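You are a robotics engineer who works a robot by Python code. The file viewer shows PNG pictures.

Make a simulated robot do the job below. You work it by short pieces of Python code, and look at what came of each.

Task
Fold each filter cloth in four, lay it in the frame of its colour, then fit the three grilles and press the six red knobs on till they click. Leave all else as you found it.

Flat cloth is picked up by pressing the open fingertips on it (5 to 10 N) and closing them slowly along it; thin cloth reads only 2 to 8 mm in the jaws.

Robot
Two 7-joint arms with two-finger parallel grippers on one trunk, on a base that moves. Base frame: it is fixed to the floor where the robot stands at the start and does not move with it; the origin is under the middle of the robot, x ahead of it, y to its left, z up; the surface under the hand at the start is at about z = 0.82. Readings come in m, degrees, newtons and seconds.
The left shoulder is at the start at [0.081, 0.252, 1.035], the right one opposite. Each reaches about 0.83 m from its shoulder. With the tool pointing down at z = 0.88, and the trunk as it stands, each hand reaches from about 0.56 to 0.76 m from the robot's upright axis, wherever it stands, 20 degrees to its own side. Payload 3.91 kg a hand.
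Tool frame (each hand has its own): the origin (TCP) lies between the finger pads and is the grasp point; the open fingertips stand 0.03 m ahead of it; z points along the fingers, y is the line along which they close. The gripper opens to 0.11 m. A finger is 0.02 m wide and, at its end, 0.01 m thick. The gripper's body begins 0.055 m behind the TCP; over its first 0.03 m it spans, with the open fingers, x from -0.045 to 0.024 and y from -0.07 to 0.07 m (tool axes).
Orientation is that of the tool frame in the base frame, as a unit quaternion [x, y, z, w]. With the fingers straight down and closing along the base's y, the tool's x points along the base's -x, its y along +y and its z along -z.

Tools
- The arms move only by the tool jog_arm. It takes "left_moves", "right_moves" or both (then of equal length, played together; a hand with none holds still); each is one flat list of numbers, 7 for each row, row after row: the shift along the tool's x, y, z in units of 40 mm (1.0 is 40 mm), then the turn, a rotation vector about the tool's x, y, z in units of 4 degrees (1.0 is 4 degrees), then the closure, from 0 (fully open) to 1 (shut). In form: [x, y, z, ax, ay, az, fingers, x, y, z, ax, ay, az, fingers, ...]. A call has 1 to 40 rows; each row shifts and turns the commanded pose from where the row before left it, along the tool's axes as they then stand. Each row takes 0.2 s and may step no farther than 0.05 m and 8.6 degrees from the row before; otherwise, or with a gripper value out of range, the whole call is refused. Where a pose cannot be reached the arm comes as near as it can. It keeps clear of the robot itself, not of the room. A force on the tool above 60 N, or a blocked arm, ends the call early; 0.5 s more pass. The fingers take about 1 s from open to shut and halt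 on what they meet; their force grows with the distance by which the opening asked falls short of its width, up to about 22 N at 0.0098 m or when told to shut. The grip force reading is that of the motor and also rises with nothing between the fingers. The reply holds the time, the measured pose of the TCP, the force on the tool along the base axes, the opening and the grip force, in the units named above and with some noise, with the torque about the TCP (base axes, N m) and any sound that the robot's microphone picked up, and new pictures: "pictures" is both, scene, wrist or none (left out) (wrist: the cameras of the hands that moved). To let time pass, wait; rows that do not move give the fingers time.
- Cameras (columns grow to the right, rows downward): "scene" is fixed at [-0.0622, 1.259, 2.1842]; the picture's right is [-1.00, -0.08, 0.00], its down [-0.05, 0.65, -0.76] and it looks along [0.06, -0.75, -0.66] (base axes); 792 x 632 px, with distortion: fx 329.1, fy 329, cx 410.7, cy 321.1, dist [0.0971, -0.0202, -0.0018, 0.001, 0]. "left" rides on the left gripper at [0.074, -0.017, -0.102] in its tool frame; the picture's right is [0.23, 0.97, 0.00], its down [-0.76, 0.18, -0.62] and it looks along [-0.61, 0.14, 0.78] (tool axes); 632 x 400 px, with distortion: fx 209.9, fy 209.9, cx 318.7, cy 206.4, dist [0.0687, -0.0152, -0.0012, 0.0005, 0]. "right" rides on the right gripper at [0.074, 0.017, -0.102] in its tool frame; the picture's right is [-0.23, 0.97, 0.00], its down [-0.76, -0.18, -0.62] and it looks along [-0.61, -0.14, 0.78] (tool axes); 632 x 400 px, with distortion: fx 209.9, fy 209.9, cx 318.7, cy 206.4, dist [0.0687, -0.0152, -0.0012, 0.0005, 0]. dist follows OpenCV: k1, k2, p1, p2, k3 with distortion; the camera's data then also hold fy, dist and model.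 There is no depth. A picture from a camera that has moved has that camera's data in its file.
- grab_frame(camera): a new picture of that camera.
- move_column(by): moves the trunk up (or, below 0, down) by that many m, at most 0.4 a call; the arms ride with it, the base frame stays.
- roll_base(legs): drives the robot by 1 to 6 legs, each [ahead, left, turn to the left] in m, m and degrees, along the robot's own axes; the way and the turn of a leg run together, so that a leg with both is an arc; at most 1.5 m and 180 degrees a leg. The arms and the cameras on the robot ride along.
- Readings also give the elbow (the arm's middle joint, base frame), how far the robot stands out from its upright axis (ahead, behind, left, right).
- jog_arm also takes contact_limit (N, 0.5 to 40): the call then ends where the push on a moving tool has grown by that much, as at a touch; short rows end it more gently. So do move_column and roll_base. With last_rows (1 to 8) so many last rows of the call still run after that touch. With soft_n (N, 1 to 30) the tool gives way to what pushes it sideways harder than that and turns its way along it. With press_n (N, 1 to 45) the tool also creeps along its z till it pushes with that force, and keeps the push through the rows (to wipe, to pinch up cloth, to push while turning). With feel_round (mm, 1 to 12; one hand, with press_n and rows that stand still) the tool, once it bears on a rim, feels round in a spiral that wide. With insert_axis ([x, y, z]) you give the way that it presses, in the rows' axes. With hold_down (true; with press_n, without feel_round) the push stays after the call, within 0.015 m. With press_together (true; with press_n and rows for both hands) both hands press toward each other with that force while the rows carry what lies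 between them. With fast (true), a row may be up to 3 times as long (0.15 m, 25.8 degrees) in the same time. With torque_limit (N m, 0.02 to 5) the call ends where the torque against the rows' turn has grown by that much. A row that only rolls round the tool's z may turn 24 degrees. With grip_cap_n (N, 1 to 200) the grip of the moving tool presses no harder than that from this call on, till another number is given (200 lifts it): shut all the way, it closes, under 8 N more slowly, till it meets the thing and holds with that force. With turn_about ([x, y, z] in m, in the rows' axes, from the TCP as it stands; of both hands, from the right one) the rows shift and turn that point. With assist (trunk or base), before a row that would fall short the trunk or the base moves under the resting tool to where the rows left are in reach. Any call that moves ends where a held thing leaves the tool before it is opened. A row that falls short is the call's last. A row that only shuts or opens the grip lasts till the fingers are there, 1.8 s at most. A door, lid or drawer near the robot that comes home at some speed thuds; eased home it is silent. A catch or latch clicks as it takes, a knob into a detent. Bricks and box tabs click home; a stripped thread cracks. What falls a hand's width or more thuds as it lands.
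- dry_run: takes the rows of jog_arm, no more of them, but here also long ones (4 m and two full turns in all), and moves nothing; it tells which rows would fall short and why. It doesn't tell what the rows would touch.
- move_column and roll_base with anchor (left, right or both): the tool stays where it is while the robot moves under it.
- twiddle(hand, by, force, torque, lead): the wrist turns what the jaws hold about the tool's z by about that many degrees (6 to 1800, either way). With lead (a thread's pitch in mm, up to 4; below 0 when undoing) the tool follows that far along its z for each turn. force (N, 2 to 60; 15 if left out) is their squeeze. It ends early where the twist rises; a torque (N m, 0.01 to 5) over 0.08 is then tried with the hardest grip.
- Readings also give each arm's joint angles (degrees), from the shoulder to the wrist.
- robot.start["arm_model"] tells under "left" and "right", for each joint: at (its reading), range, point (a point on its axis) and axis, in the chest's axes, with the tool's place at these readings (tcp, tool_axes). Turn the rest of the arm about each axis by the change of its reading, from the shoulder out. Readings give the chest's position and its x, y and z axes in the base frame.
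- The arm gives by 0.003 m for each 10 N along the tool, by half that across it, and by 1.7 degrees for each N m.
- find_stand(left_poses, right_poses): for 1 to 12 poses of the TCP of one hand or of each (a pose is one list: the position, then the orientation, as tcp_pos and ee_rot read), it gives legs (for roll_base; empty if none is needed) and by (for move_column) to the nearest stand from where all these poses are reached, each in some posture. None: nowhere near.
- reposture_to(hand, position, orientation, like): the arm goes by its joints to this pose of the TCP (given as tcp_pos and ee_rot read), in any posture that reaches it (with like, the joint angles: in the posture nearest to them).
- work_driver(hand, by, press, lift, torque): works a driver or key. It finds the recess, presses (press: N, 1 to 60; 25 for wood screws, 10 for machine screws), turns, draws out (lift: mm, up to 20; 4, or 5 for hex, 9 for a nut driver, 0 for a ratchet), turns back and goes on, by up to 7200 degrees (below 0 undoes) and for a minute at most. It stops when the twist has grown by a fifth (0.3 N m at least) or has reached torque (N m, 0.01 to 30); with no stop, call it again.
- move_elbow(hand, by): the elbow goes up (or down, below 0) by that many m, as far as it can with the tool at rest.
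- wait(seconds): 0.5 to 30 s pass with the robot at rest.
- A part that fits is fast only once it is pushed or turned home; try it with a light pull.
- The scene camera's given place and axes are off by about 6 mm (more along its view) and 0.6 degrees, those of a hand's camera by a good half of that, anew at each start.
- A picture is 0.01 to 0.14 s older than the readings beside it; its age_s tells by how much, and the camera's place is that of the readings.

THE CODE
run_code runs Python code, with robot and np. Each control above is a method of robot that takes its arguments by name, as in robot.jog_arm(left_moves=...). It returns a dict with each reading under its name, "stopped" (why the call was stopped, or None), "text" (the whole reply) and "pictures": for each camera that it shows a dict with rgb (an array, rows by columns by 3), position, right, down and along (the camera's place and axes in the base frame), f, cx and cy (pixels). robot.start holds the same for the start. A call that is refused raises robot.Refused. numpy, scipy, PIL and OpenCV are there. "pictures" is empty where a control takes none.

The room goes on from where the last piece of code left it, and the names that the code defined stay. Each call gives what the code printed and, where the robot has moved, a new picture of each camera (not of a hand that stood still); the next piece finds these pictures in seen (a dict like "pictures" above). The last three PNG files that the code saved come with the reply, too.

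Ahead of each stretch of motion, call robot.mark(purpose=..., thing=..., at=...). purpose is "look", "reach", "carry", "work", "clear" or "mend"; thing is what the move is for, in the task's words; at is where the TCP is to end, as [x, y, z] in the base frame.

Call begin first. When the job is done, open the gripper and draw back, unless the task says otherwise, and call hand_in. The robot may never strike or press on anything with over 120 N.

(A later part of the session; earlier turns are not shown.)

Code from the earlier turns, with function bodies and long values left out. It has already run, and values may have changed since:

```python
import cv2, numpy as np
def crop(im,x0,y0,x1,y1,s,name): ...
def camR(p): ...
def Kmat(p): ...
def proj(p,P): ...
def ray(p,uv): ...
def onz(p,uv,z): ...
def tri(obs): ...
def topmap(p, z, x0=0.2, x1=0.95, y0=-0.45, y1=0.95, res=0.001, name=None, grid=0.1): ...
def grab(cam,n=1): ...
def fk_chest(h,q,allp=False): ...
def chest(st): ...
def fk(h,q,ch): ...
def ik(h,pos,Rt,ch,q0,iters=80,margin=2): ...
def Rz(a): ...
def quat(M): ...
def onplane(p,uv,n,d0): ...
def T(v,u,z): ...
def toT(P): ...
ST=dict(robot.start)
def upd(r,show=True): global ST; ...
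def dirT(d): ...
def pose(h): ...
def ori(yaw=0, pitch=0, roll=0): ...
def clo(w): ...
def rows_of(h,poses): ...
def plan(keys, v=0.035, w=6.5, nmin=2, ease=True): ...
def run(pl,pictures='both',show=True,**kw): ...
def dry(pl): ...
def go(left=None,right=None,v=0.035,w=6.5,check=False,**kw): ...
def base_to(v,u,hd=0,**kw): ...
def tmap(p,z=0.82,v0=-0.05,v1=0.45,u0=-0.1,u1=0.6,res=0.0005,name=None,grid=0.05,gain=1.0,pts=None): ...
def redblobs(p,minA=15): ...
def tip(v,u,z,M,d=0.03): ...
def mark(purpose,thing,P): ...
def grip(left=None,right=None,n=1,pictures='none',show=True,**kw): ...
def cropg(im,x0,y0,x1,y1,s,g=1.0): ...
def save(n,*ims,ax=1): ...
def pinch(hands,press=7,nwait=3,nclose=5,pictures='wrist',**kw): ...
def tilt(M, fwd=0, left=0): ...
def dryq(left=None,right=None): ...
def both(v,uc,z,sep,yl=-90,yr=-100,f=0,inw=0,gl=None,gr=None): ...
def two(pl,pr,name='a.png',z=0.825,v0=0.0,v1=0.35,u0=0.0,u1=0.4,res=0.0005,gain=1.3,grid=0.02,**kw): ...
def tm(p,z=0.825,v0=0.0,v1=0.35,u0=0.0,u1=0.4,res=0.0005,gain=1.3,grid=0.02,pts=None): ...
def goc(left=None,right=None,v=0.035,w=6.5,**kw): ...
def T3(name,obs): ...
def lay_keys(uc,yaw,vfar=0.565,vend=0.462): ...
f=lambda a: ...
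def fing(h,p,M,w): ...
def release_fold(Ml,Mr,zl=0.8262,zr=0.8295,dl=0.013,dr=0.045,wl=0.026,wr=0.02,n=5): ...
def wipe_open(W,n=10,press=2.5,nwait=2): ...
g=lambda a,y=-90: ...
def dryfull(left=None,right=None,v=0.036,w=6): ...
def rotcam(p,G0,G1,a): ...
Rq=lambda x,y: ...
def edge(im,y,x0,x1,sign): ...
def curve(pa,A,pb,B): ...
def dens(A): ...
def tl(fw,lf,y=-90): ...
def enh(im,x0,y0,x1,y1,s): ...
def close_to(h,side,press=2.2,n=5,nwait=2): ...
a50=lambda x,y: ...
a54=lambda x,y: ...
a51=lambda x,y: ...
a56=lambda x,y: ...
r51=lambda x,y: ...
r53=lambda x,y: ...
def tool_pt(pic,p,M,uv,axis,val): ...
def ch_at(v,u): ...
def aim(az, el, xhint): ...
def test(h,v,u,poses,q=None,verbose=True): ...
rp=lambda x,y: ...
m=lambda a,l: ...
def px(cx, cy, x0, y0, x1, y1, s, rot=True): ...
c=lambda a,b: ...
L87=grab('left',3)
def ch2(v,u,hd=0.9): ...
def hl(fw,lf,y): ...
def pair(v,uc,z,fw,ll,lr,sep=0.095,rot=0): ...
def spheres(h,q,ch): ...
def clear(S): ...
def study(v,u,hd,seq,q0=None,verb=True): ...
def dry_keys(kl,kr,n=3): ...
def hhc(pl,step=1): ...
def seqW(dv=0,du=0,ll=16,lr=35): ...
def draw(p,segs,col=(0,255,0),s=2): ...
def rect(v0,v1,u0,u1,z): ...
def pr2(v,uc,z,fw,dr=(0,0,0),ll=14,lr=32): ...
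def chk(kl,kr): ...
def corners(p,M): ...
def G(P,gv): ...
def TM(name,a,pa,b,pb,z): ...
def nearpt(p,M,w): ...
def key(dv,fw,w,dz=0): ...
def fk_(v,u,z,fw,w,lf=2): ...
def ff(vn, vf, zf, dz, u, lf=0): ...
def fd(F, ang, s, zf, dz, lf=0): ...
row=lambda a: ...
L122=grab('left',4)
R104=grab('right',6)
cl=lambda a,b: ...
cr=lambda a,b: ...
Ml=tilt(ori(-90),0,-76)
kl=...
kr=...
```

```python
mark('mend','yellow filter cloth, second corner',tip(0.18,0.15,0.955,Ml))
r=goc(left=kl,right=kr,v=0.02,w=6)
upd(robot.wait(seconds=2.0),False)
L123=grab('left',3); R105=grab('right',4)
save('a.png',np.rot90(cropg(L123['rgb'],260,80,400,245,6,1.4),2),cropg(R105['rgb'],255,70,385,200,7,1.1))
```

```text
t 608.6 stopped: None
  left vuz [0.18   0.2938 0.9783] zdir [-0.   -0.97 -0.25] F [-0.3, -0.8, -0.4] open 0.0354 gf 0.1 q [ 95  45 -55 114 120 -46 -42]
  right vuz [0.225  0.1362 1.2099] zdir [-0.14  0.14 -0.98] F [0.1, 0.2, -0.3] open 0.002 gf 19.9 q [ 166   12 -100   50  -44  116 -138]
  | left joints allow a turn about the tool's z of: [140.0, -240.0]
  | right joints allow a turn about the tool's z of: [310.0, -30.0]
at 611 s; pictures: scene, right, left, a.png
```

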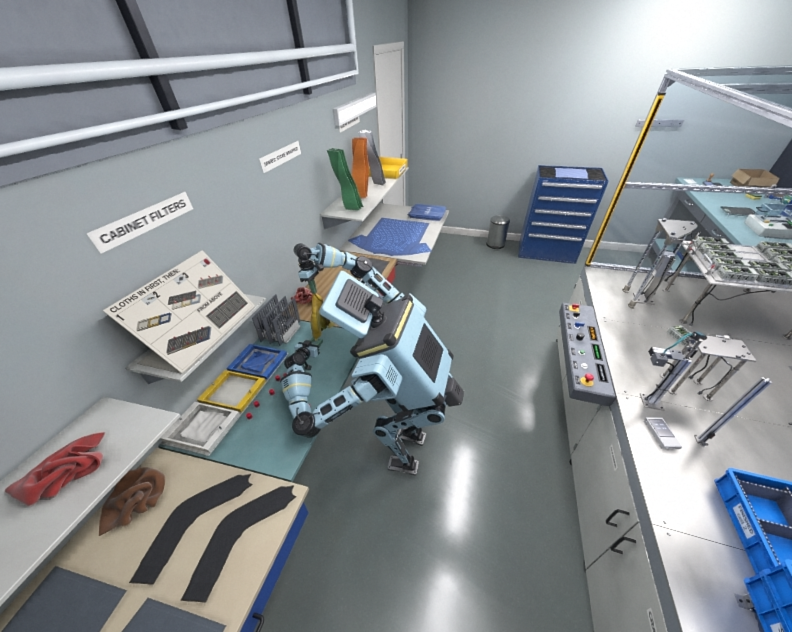

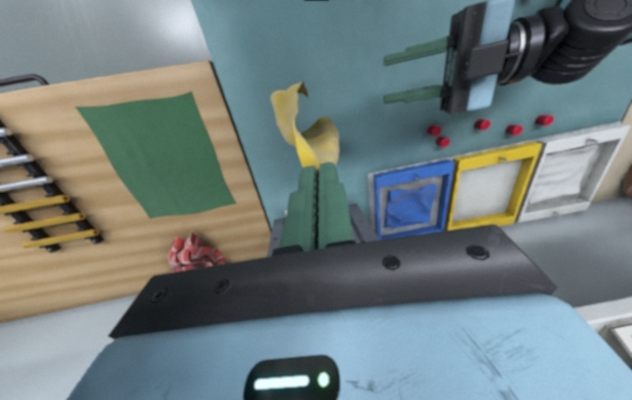

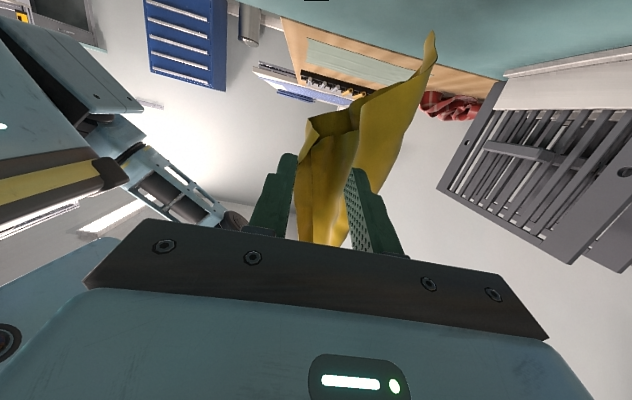

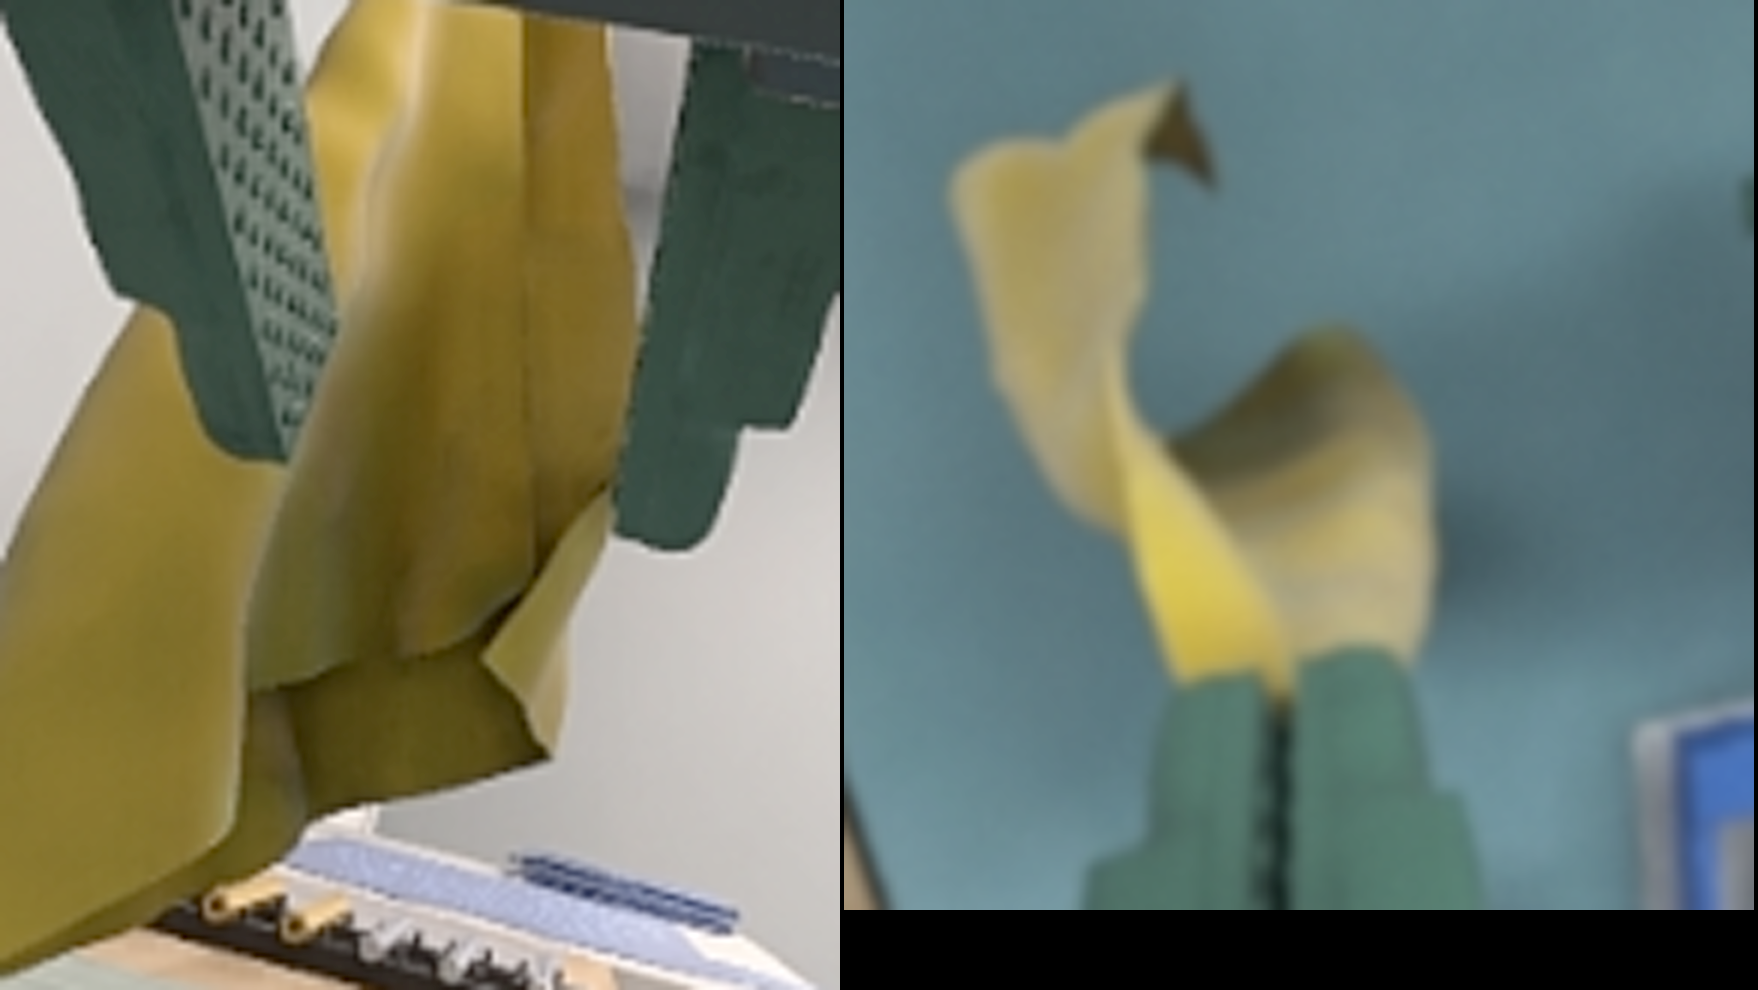

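```python
cl=lambda a,b: px(a,b,260,80,400,245,6); cr=lambda a,b: px(a-844,b,255,70,385,200,7,False)
Xa=T3('tip',[(L123,cl(485,655)),(R105,cr(1215,188))])
Xb=T3('upper hem bend',[(L123,cl(630,400)),(R105,cr(1180,82))])
Xb2=T3('upper hem bend2',[(L123,cl(610,490)),(R105,cr(1180,82))])
Xc=T3('lower hem',[(L123,cl(548,757)),(R105,cr(1060,140))])
Xc=T3('lower hem2',[(L123,cl(548,757)),(R105,cr(955,180))])
Xd=T3('lobe',[(L123,cl(248,690)),(R105,cr(1420,420))])
Xd=T3('lobe',[(L123,cl(400,655)),(R105,cr(1330,330))])
L124=grab('left',3); R106=grab('right',4)
save('a.png',np.rot90(cropg(L124['rgb'],280,100,350,190,11,1.5),2),cropg(R106['rgb'],262,72,345,160,11,1.1))
```

```text
tip [0.1819 0.1557 0.9539] [[np.float64(-0.2), np.float64(-0.1)], [np.float64(0.0), np.float64(0.2)]]
upper hem bend [0.1629 0.1487 1.0116] [[np.float64(-0.6), np.float64(-0.1)], [np.float64(0.1), np.float64(0.7)]]
upper hem bend2 [0.1632 0.1498 0.9914] [[np.float64(-1.0), np.float64(-0.2)], [np.float64(0.2), np.float64(1.1)]]
lower hem [0.1677 0.1244 0.9403] [[np.float64(0.3), np.float64(0.1)], [np.float64(-0.1), np.float64(-0.3)]]
lower hem2 [0.1699 0.0999 0.9411] [[np.float64(1.6), np.float64(0.4)], [np.float64(-0.4), np.float64(-1.6)]]
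lobe [0.2276 0.1947 0.9399] [[np.float64(10.7), np.float64(5.7)], [np.float64(-2.6), np.float64(-6.9)]]
lobe [0.2047 0.1757 0.9504] [[np.float64(8.1), np.float64(3.4)], [np.float64(-1.8), np.float64(-6.2)]]
at 611 s; pictures: a.png
```

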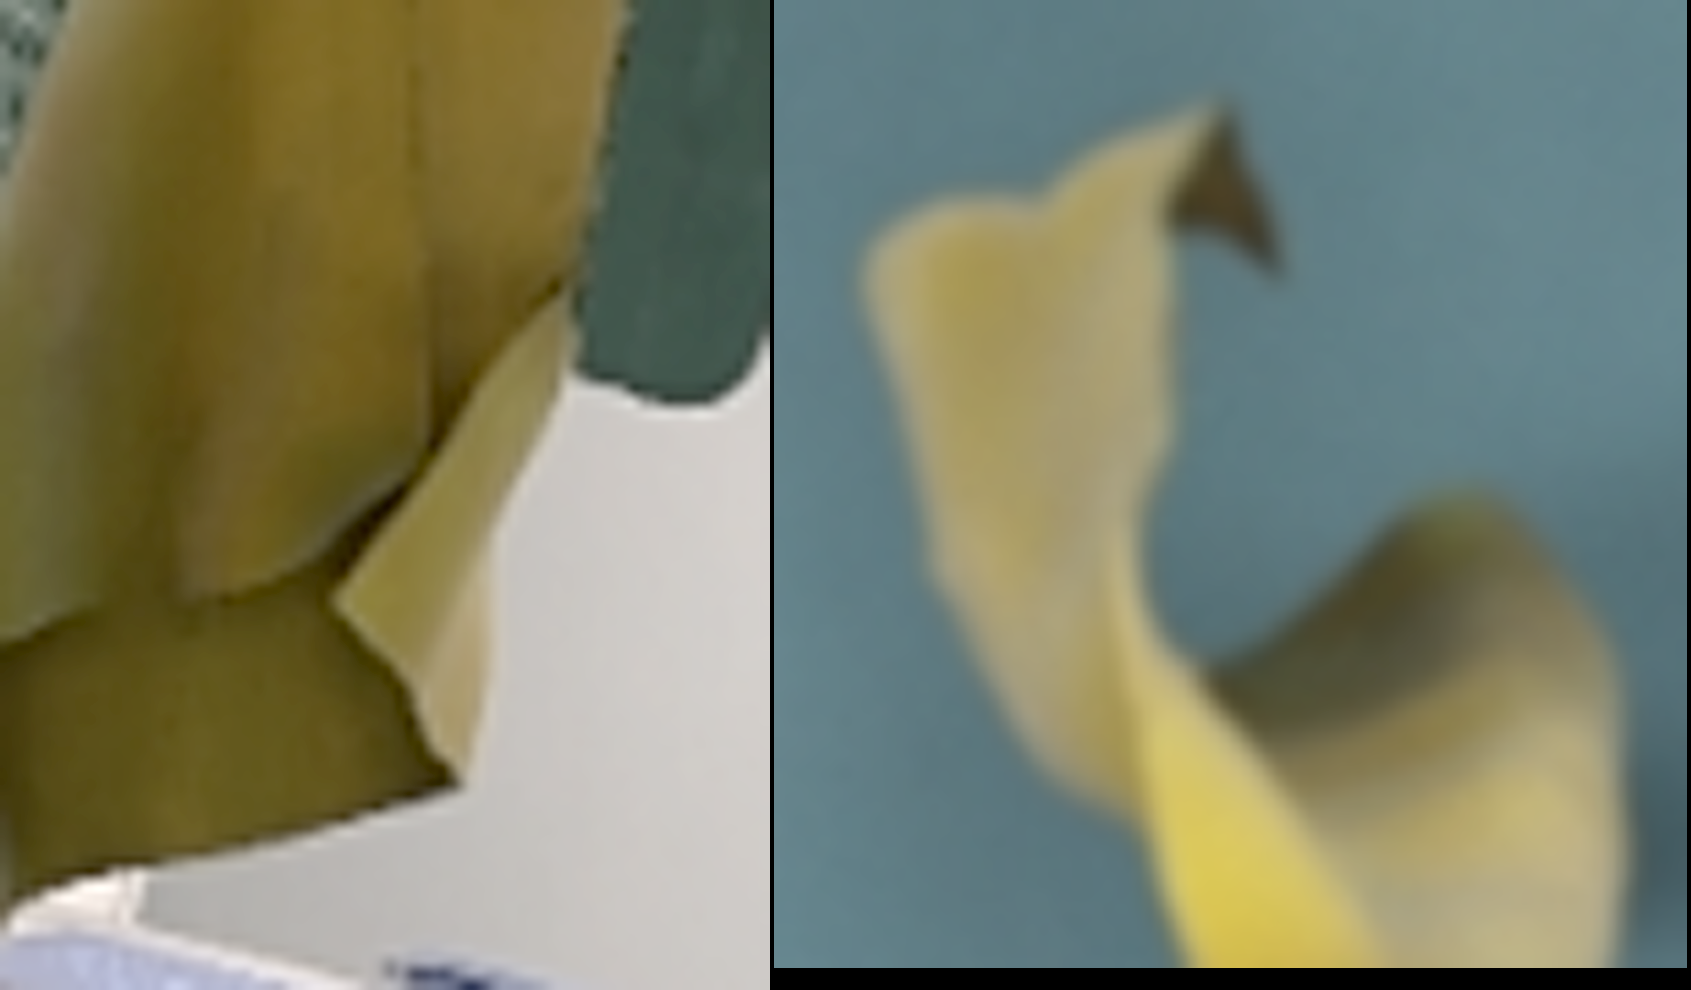

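```python
P=tip(0.1745,0.136,0.9605,Ml)
mark('mend','yellow filter cloth, second corner',P)
r=goc(left=[(tip(0.1745,0.20,0.968,Ml),Ml,clo(0.033)),(tip(0.1745,0.165,0.9655,Ml),Ml,clo(0.033)),(P,Ml,clo(0.033))],v=[0.025,0.016,0.009])
L125=grab('left',2); R107=grab('right',3)
save('a.png',np.rot90(cropg(L125['rgb'],260,100,380,250,6,1.4),2),cropg(R107['rgb'],255,55,375,185,7,1.0))
```

```text
t 613.0 stopped: None
  left vuz [0.1742 0.1647 0.9681] zdir [-0.   -0.97 -0.24] F [0.0, -0.5, -0.4] open 0.0326 gf 0.0 q [102  28 -67 109 102 -35 -26]
  right vuz [0.225  0.1363 1.2098] zdir [-0.14  0.14 -0.98] F [0.2, 0.1, -0.1] open 0.002 gf 19.8 q [ 166   12 -100   50  -44  116 -138]
  | left joints allow a turn about the tool's z of: [140.0, -240.0]
at 613 s; pictures: scene, left, a.png
```

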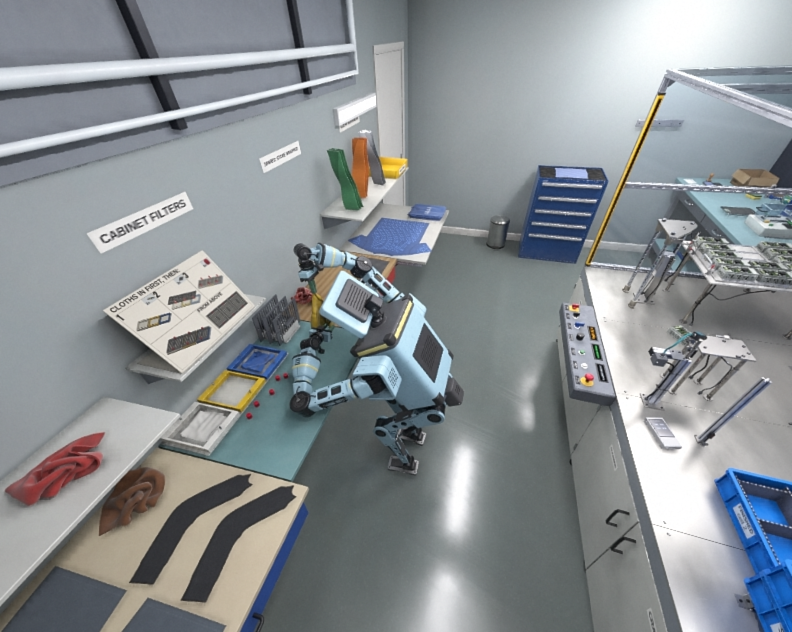

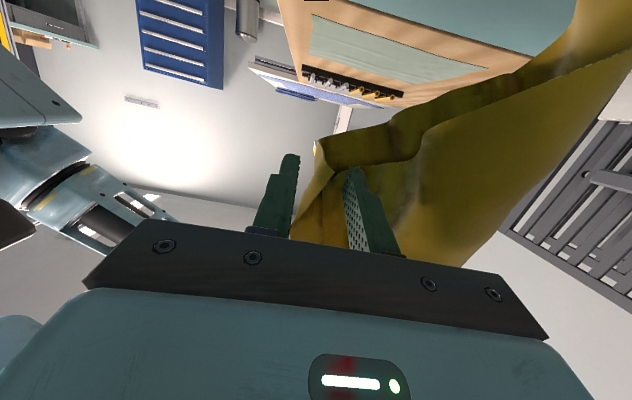

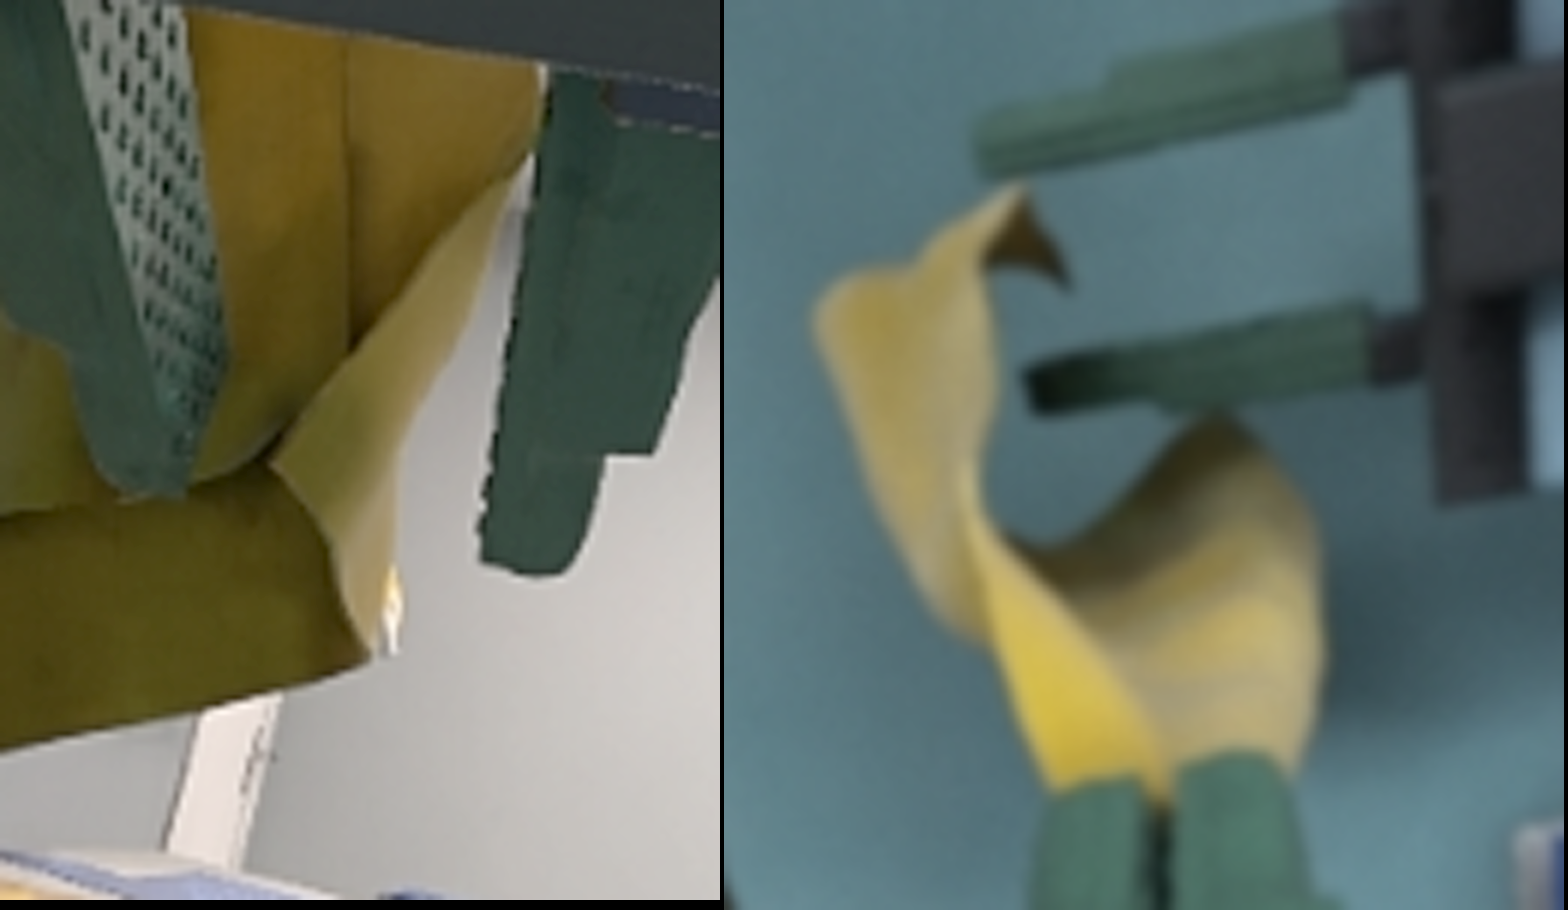

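```python
X=T3('tip',[(L125,px(270,462,260,100,380,250,6)),(R107,px(1072-724,292,255,55,375,185,7,False))]); pL,ML=pose('left'); q=ML.T@(X-pL); print('in tool',q)
d=np.array([np.clip(q[0]-0.011,-0.006,0.006),0.0,np.clip(q[2]-0.011,0.002,0.007)]); print(d)
P=pL+ML@d
mark('mend','yellow filter cloth, second corner',P)
r=goc(left=[(P,Ml,clo(0.02))],v=0.005,show=False,pictures='none')
r=grip(left=1.0)
L126=grab('left',2); R108=grab('right',3)
save('a.png',np.rot90(cropg(L126['rgb'],260,100,380,250,6,1.4),2),cropg(R108['rgb'],255,55,375,185,7,1.0))
```

```text
tip [0.1814 0.1509 0.9519] [[np.float64(-0.9), np.float64(-0.3)], [np.float64(0.2), np.float64(0.4)]]
in tool [0.0123 0.0073 0.0174]
[0.0013 0.     0.0064]
t 615.0 stopped: None
  left vuz [0.1738 0.1596 0.9654] zdir [ 0.   -0.97 -0.24] F [-0.2, -0.5, -0.7] open 0.002 gf 21.8 q [103  27 -68 109 101 -34 -26]
  right vuz [0.225  0.1363 1.2098] zdir [-0.14  0.14 -0.98] F [0.3, 0.1, 0.0] open 0.002 gf 19.7 q [ 166   12 -100   50  -44  116 -138]
  | left joints allow a turn about the tool's z of: [140.0, -240.0]
at 615 s; pictures: scene, left, a.png
```

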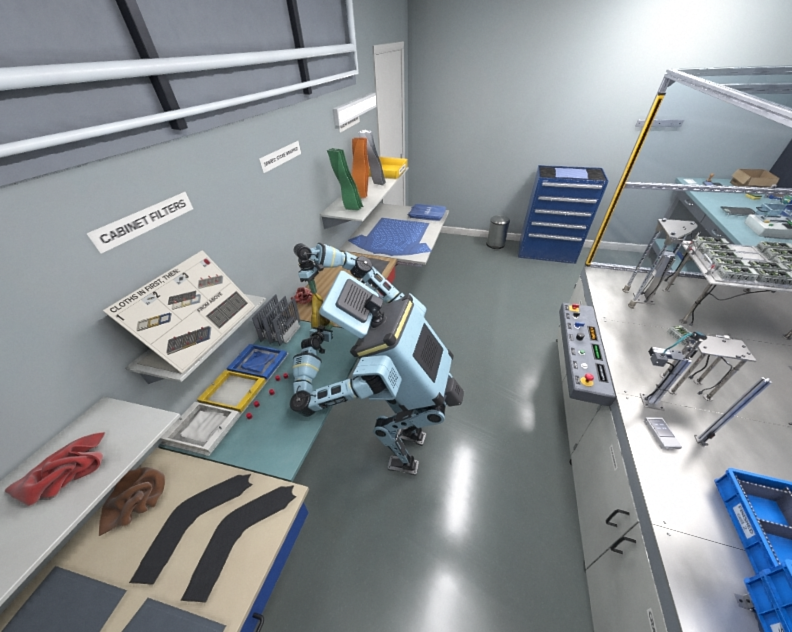

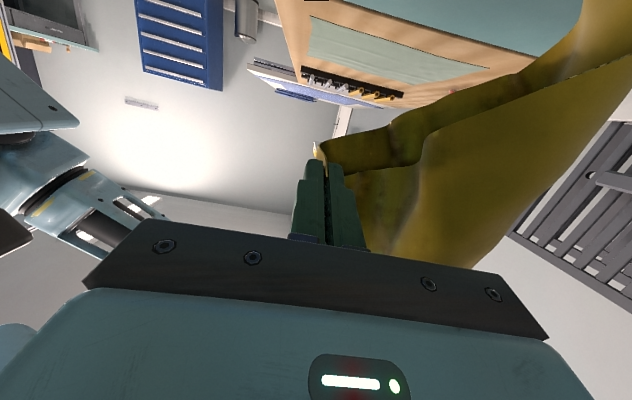

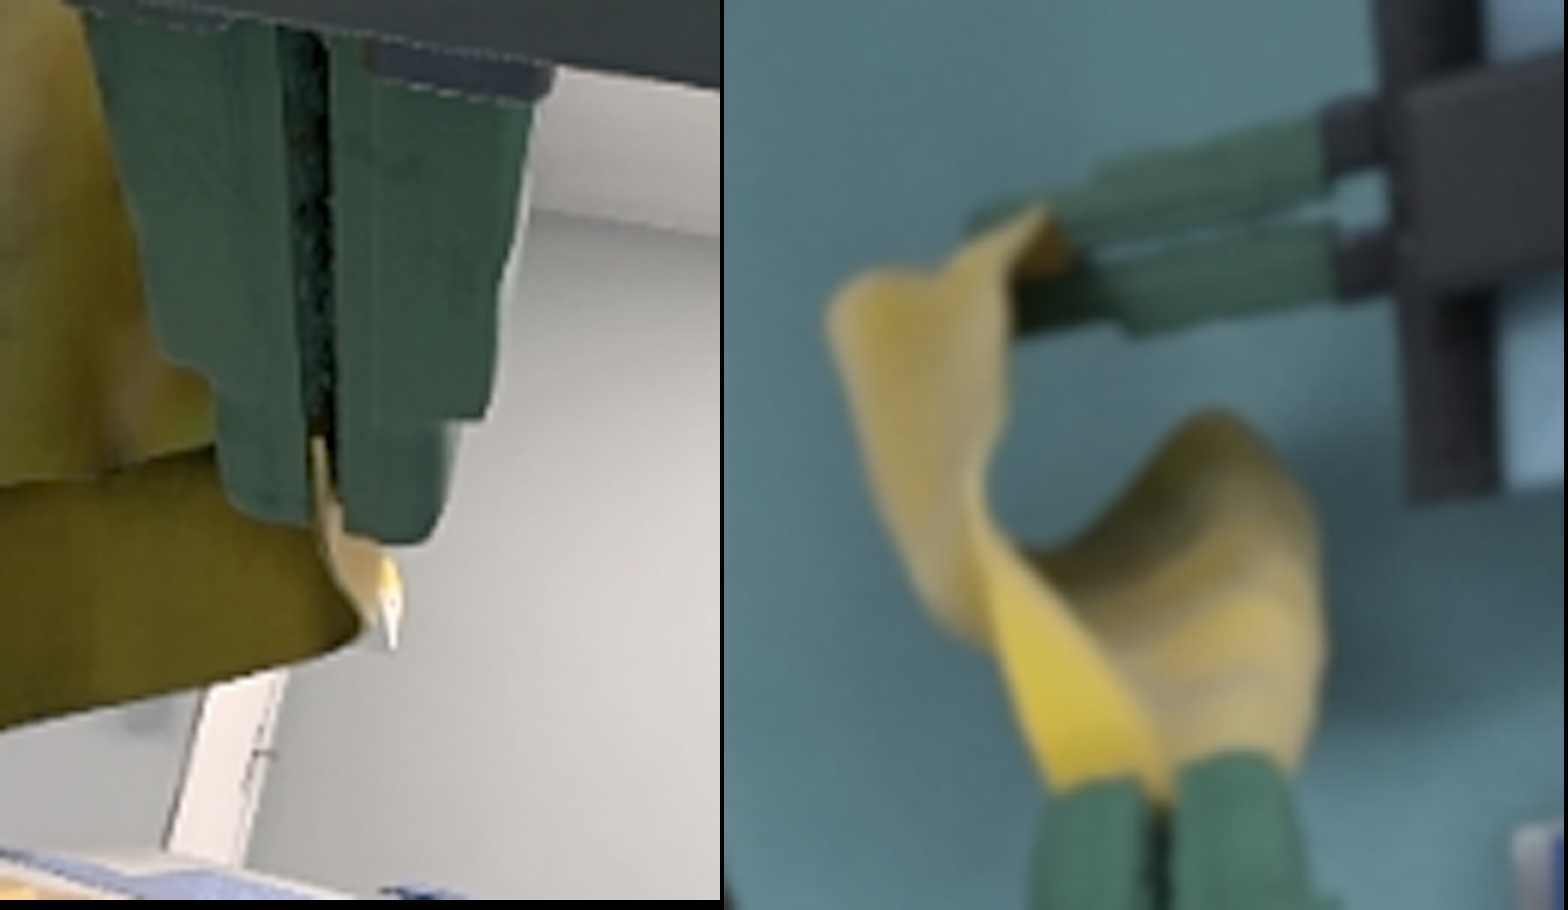

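```python
a1=tl(0,-62); a2=tl(0,-40); b1=tilt(ori(-28),-4,12); b2=tilt(ori(-62),0,16)
sp=0.216; E=both(0.09,0.2,1.09,sp,inw=22,yr=-90)
Lk=[(tip(0.165,0.205,0.985,a1),a1),(tip(0.135,0.277,1.04,a2),a2),E[0]]
Rk2=[(tip(0.195,0.122,1.175,b1),b1),(tip(0.148,0.10,1.145,b2),b2),E[1]]
pl=plan({'left':Lk,'right':Rk2},0.02,6)
print([round(float(np.linalg.norm(a[0]+0.03*a[1][:,2]-b[0]-0.03*b[1][:,2])),3) for a,b in zip(pl['left'],pl['right'])])
print(chk(Lk,Rk2),dryfull(left=Lk,right=Rk2,v=0.02))
mark('mend','yellow filter cloth, spread it',Lk[-1][0])
r=goc(left=Lk,right=Rk2,v=0.02,w=6)
upd(robot.wait(seconds=1.0),False)
L127=grab('left',2);R109=grab('right',4);S7=grab('scene',4)
save('a.png',np.rot90(cropg(L127['rgb'],220,0,420,250,3,1.0),2),np.rot90(cropg(R109['rgb'],220,0,420,250,3,1.0),2),cropg(S7['rgb'],280,280,380,390,7))
```

```text
[0.226, 0.222, 0.219, 0.215, 0.212, 0.21, 0.209, 0.207, 0.206, 0.205, 0.206, 0.206, 0.206, 0.207, 0.209, 0.212, 0.215, 0.216]
((0.053, 'bench6'), (0.161, 'shelf9'), 0.177) (18, 'every row is in reach')
t 619.5 stopped: None
  left vuz [0.09   0.3199 1.1165] zdir [-0.   -0.38 -0.93] F [-0.7, -0.6, -0.3] open 0.002 gf 21.7 q [146  34 -68 109 123 -93  -4]
  right vuz [0.0898 0.0805 1.1169] zdir [ 0.    0.37 -0.93] F [0.5, -0.1, 0.2] open 0.002 gf 19.5 q [152  50 -75 113 -50  93 -15]
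  | left joints allow a turn about the tool's z of: [180.0, -190.0]
  | right joints allow a turn about the tool's z of: [190.0, -170.0]
at 621 s; pictures: scene, right, left, a.png
```

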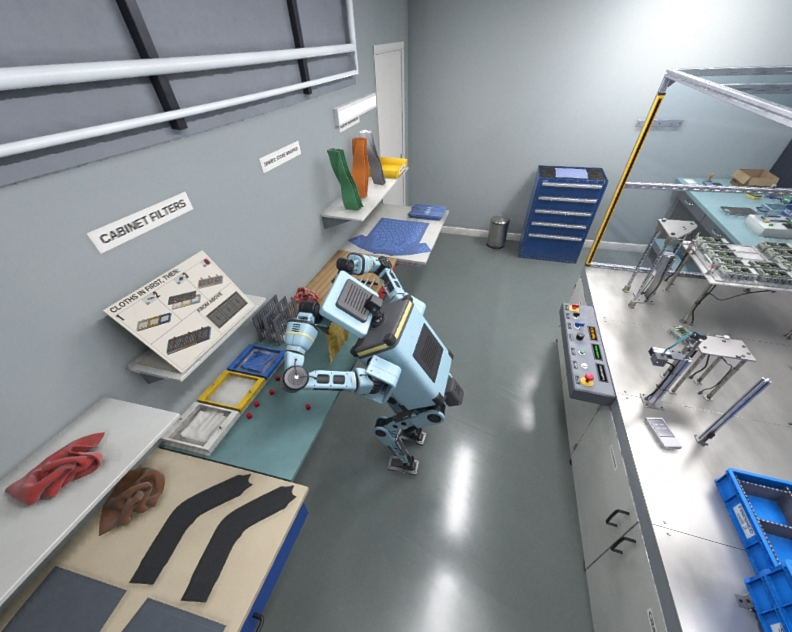

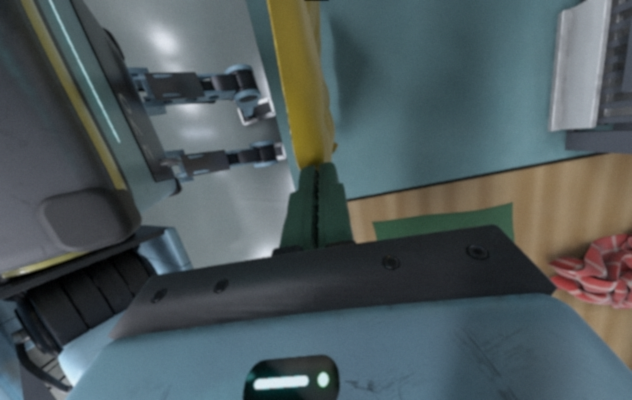

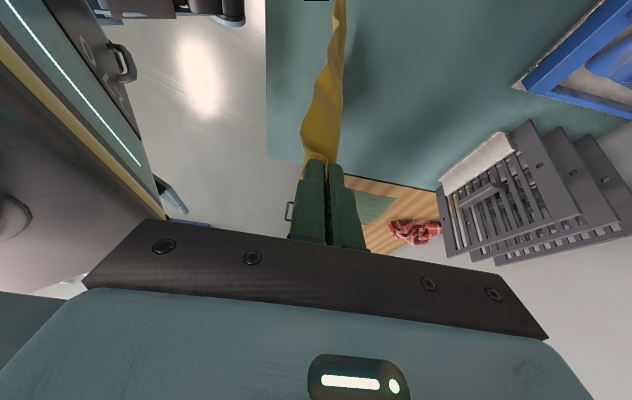

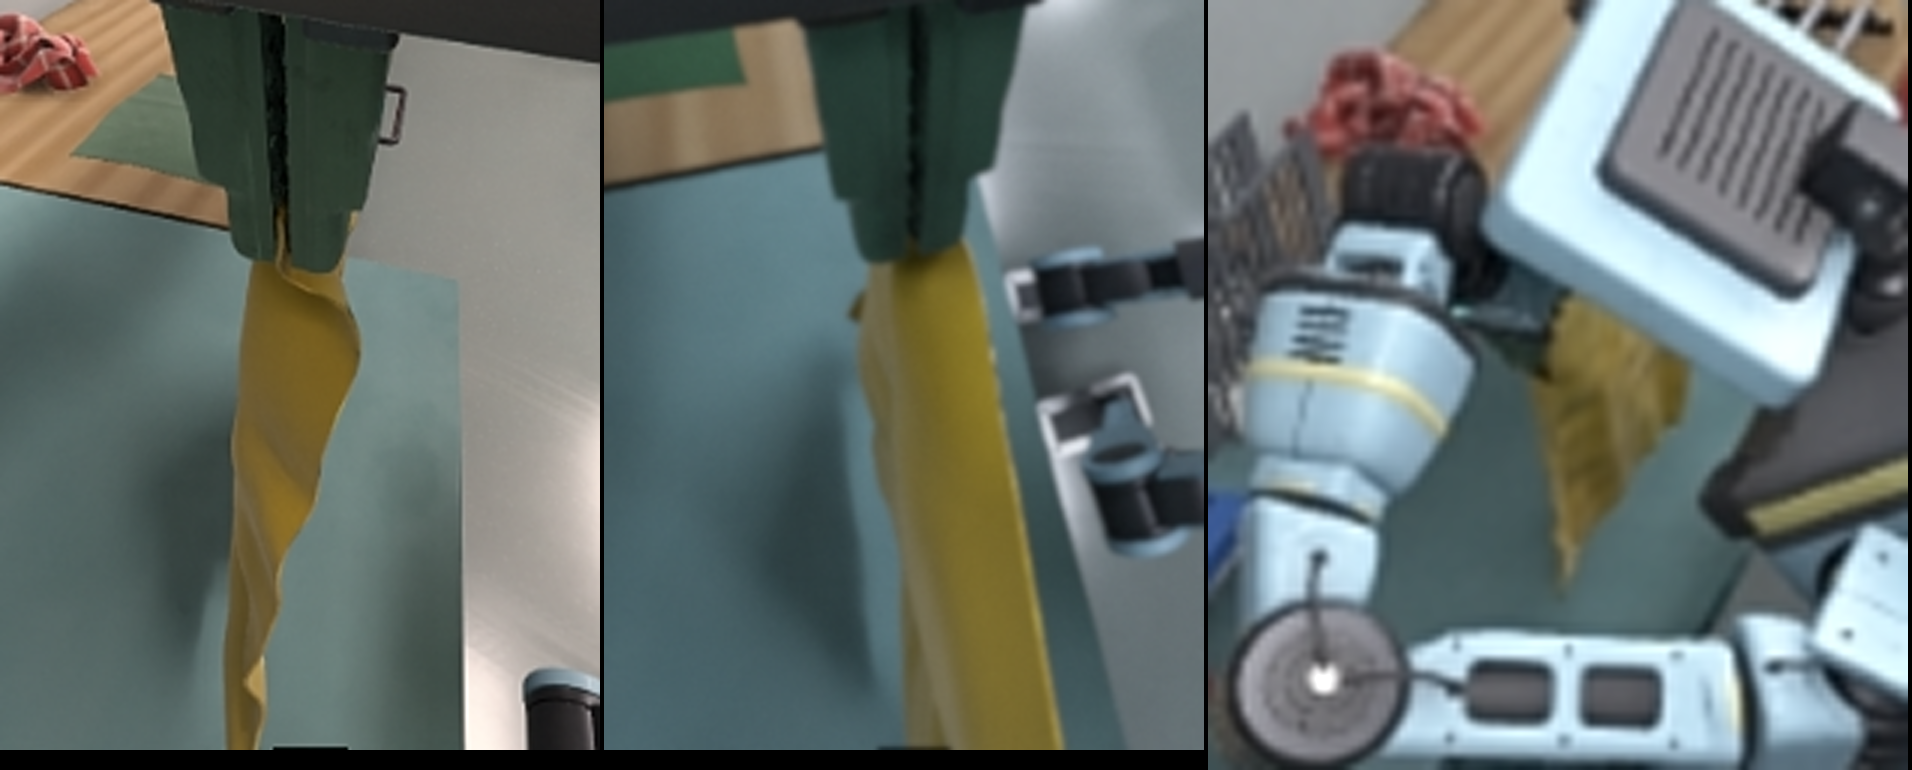

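```python
seq2=[both(0.10,0.2,1.078,sp,inw=21,yr=-90),both(0.138,0.2,1.05,sp,inw=18,yr=-90),both(0.20,0.2,0.995,sp,inw=13,yr=-90),both(0.265,0.2,0.935,sp,inw=7,yr=-90),both(0.305,0.2,0.895,sp,inw=5,yr=-90)]
mark('work','yellow filter cloth, lay it flat for the first fold',seq2[-1][0][0])
r=goc(left=[s[0] for s in seq2],right=[s[1] for s in seq2],v=0.022)
L128=grab('left',3);R110=grab('right',5);S8=grab('scene',5)
two(L128,R110,v1=0.38,gain=1.0)
save('b.png',cropg(S8['rgb'],280,290,380,390,8),tm(L87,v1=0.38,gain=1.0))
```

```text
t 624.9 stopped: None
  left vuz [0.3051 0.3098 0.9253] zdir [ 0.   -0.09 -1.  ] F [-0.4, -0.4, -0.8] open 0.002 gf 22.1 q [131  16 -87  70  98 -93 -35]
  right vuz [0.304  0.0891 0.9243] zdir [ 0.    0.09 -1.  ] F [0.0, -0.4, 0.1] open 0.002 gf 19.8 q [134  29 -92  78 -78  90 -40]
  | left joints allow a turn about the tool's z of: [130.0, -210.0]
  | right joints allow a turn about the tool's z of: [230.0, -130.0]
at 625 s; pictures: scene, right, left, a.png, b.png
```

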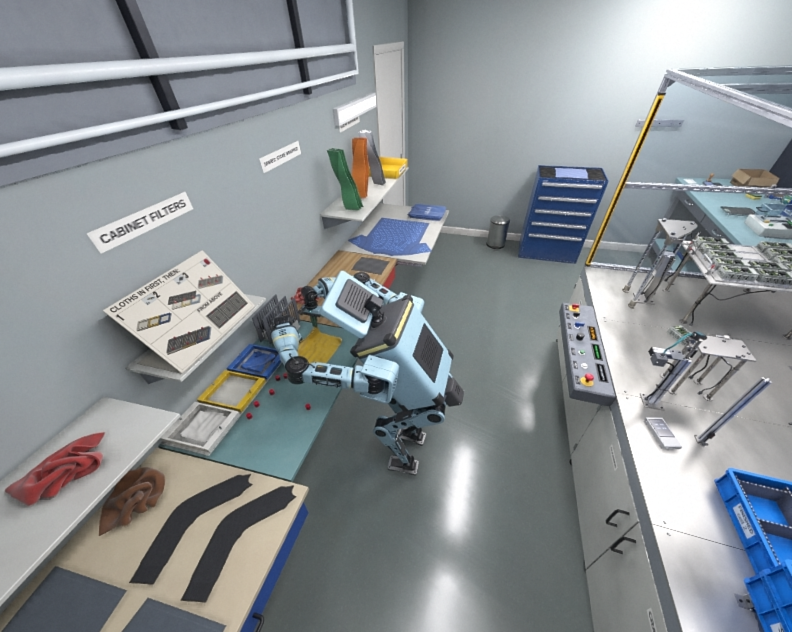

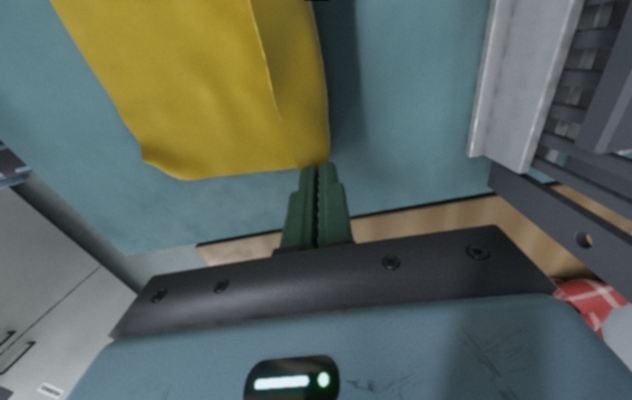

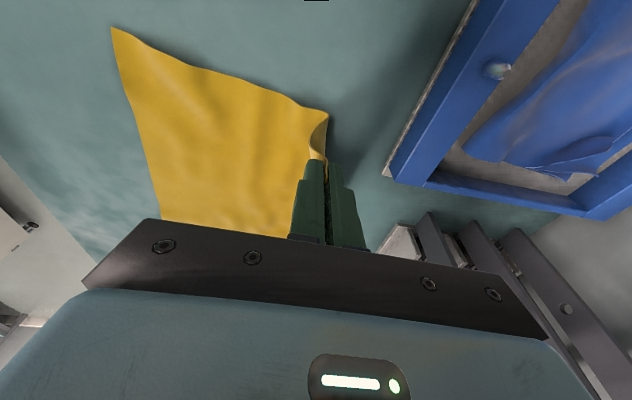

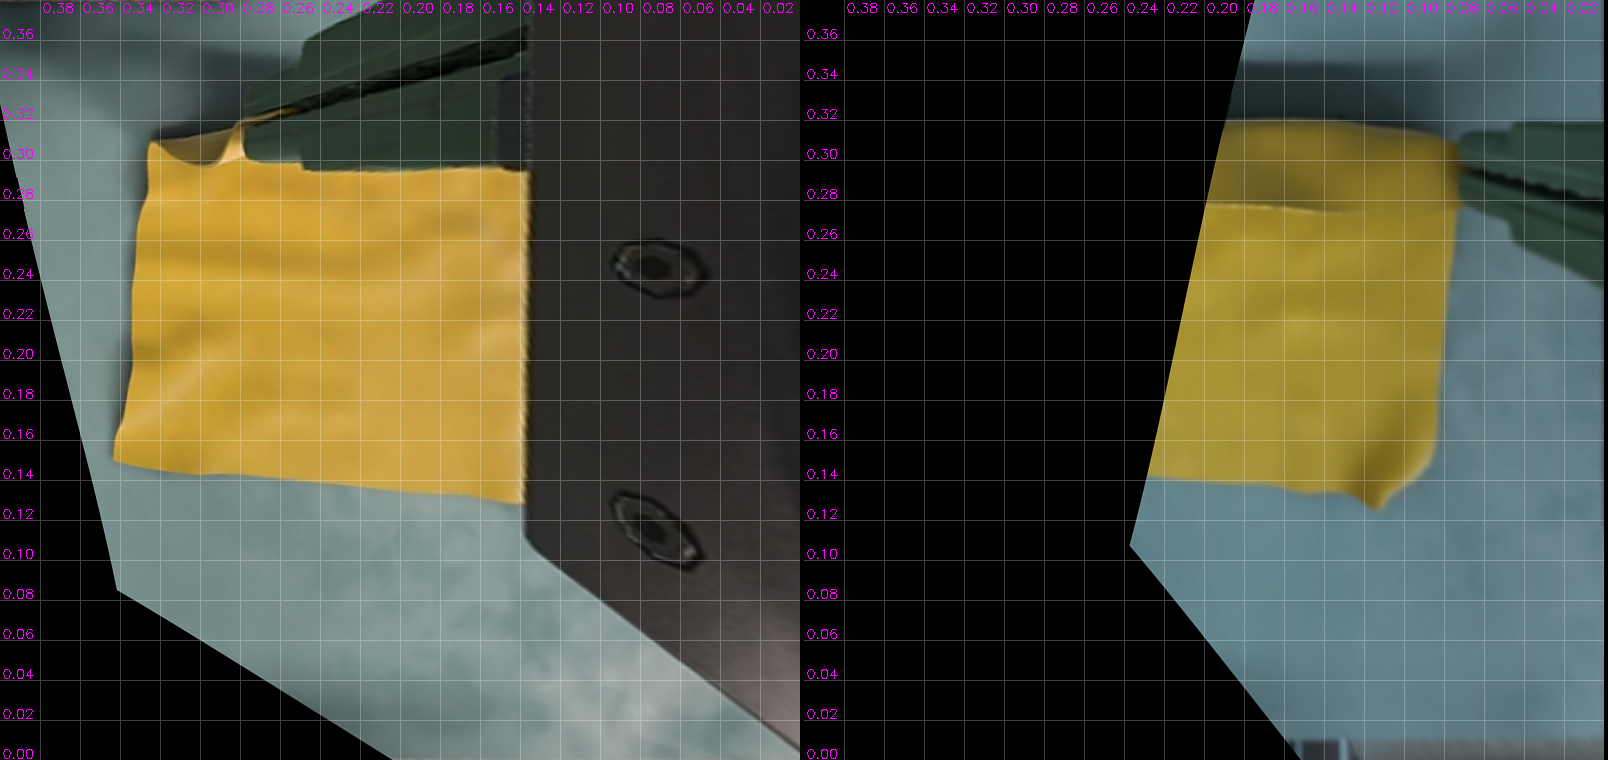

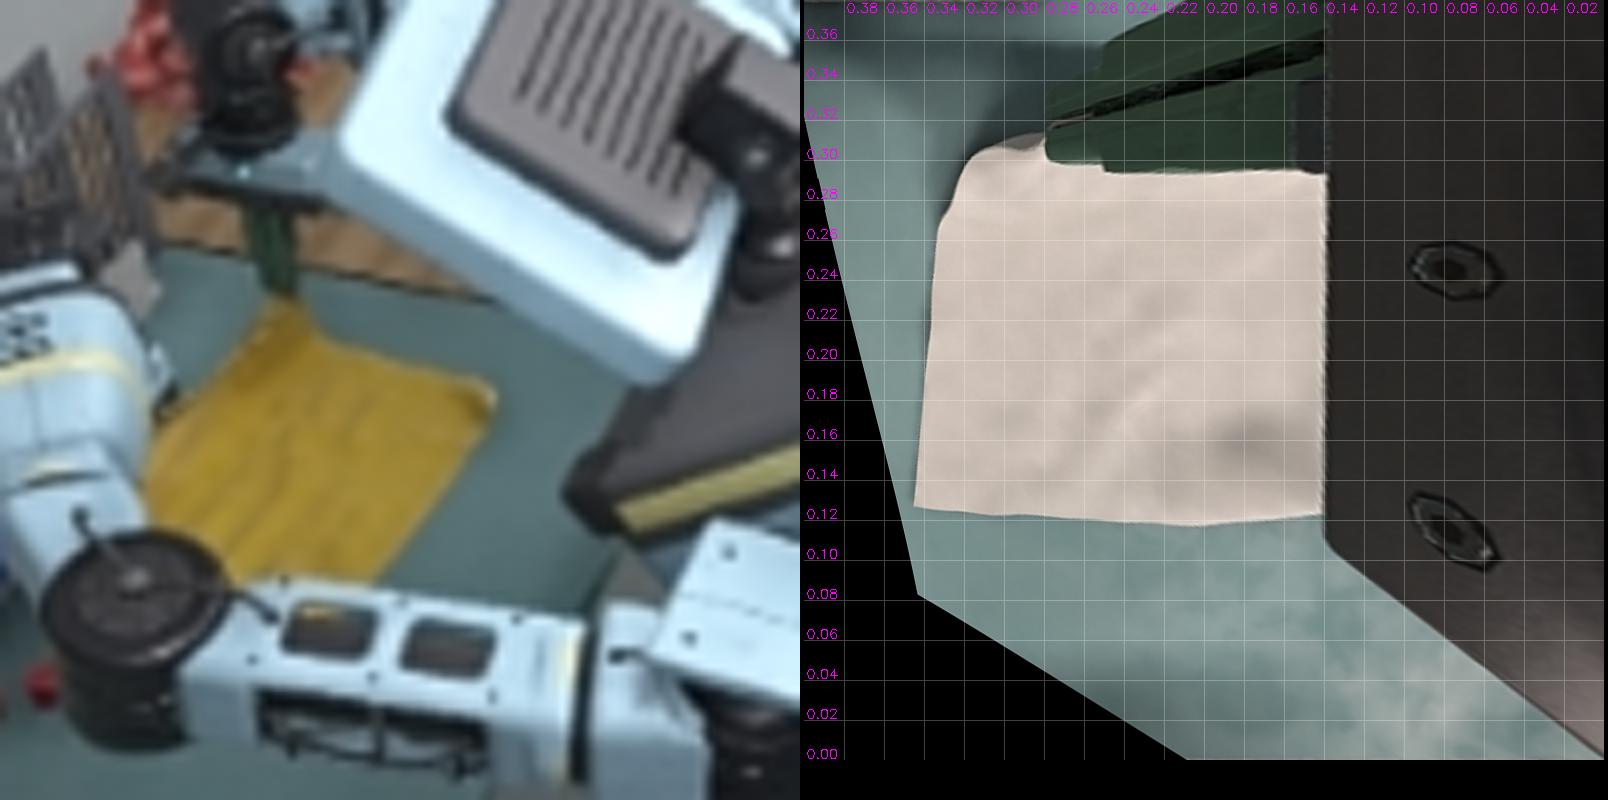

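```python
uc=0.245
seq=[both(0.24,0.205,0.96,sp,inw=9,yr=-90),both(0.145,0.22,1.05,sp,inw=18,yr=-90),both(0.052,uc,1.088,sp,inw=22,yr=-90,f=4)]
seq2=[both(0.068,uc,1.052,sp,inw=21,yr=-90,f=3),both(0.095,uc,1.025,sp,inw=19,yr=-90,f=2),both(0.165,uc,1.012,sp,inw=16,yr=-90),both(0.23,uc,0.955,sp,inw=10,yr=-90),both(0.285,uc,0.897,sp,inw=5,yr=-90)]
print(dryfull(left=[s[0] for s in seq+seq2],right=[s[1] for s in seq+seq2],v=0.03))
print(chk([s[0] for s in seq+seq2],[s[1] for s in seq+seq2]))
print(toT(ST['chest position']),ST['stands out'])
save('a.png',cropg(R109['rgb'],290,110,370,190,10,1.1))
```

```text
(23, "left hand would fall short: row 11 (row 11: the arm would meet the robot's body; short by 0.019 m and 1.0 degrees; another posture of the arm reaches the last pose; with assist the robot looks for a place from which the rows are i")
((0.073, 'shelf0'), (0.065, 'rack9'), 0.1)
[-0.2358  0.2417  1.0428] [0.66, 0.32, 0.38, 0.46]
at 625 s; pictures: scene, a.png
```

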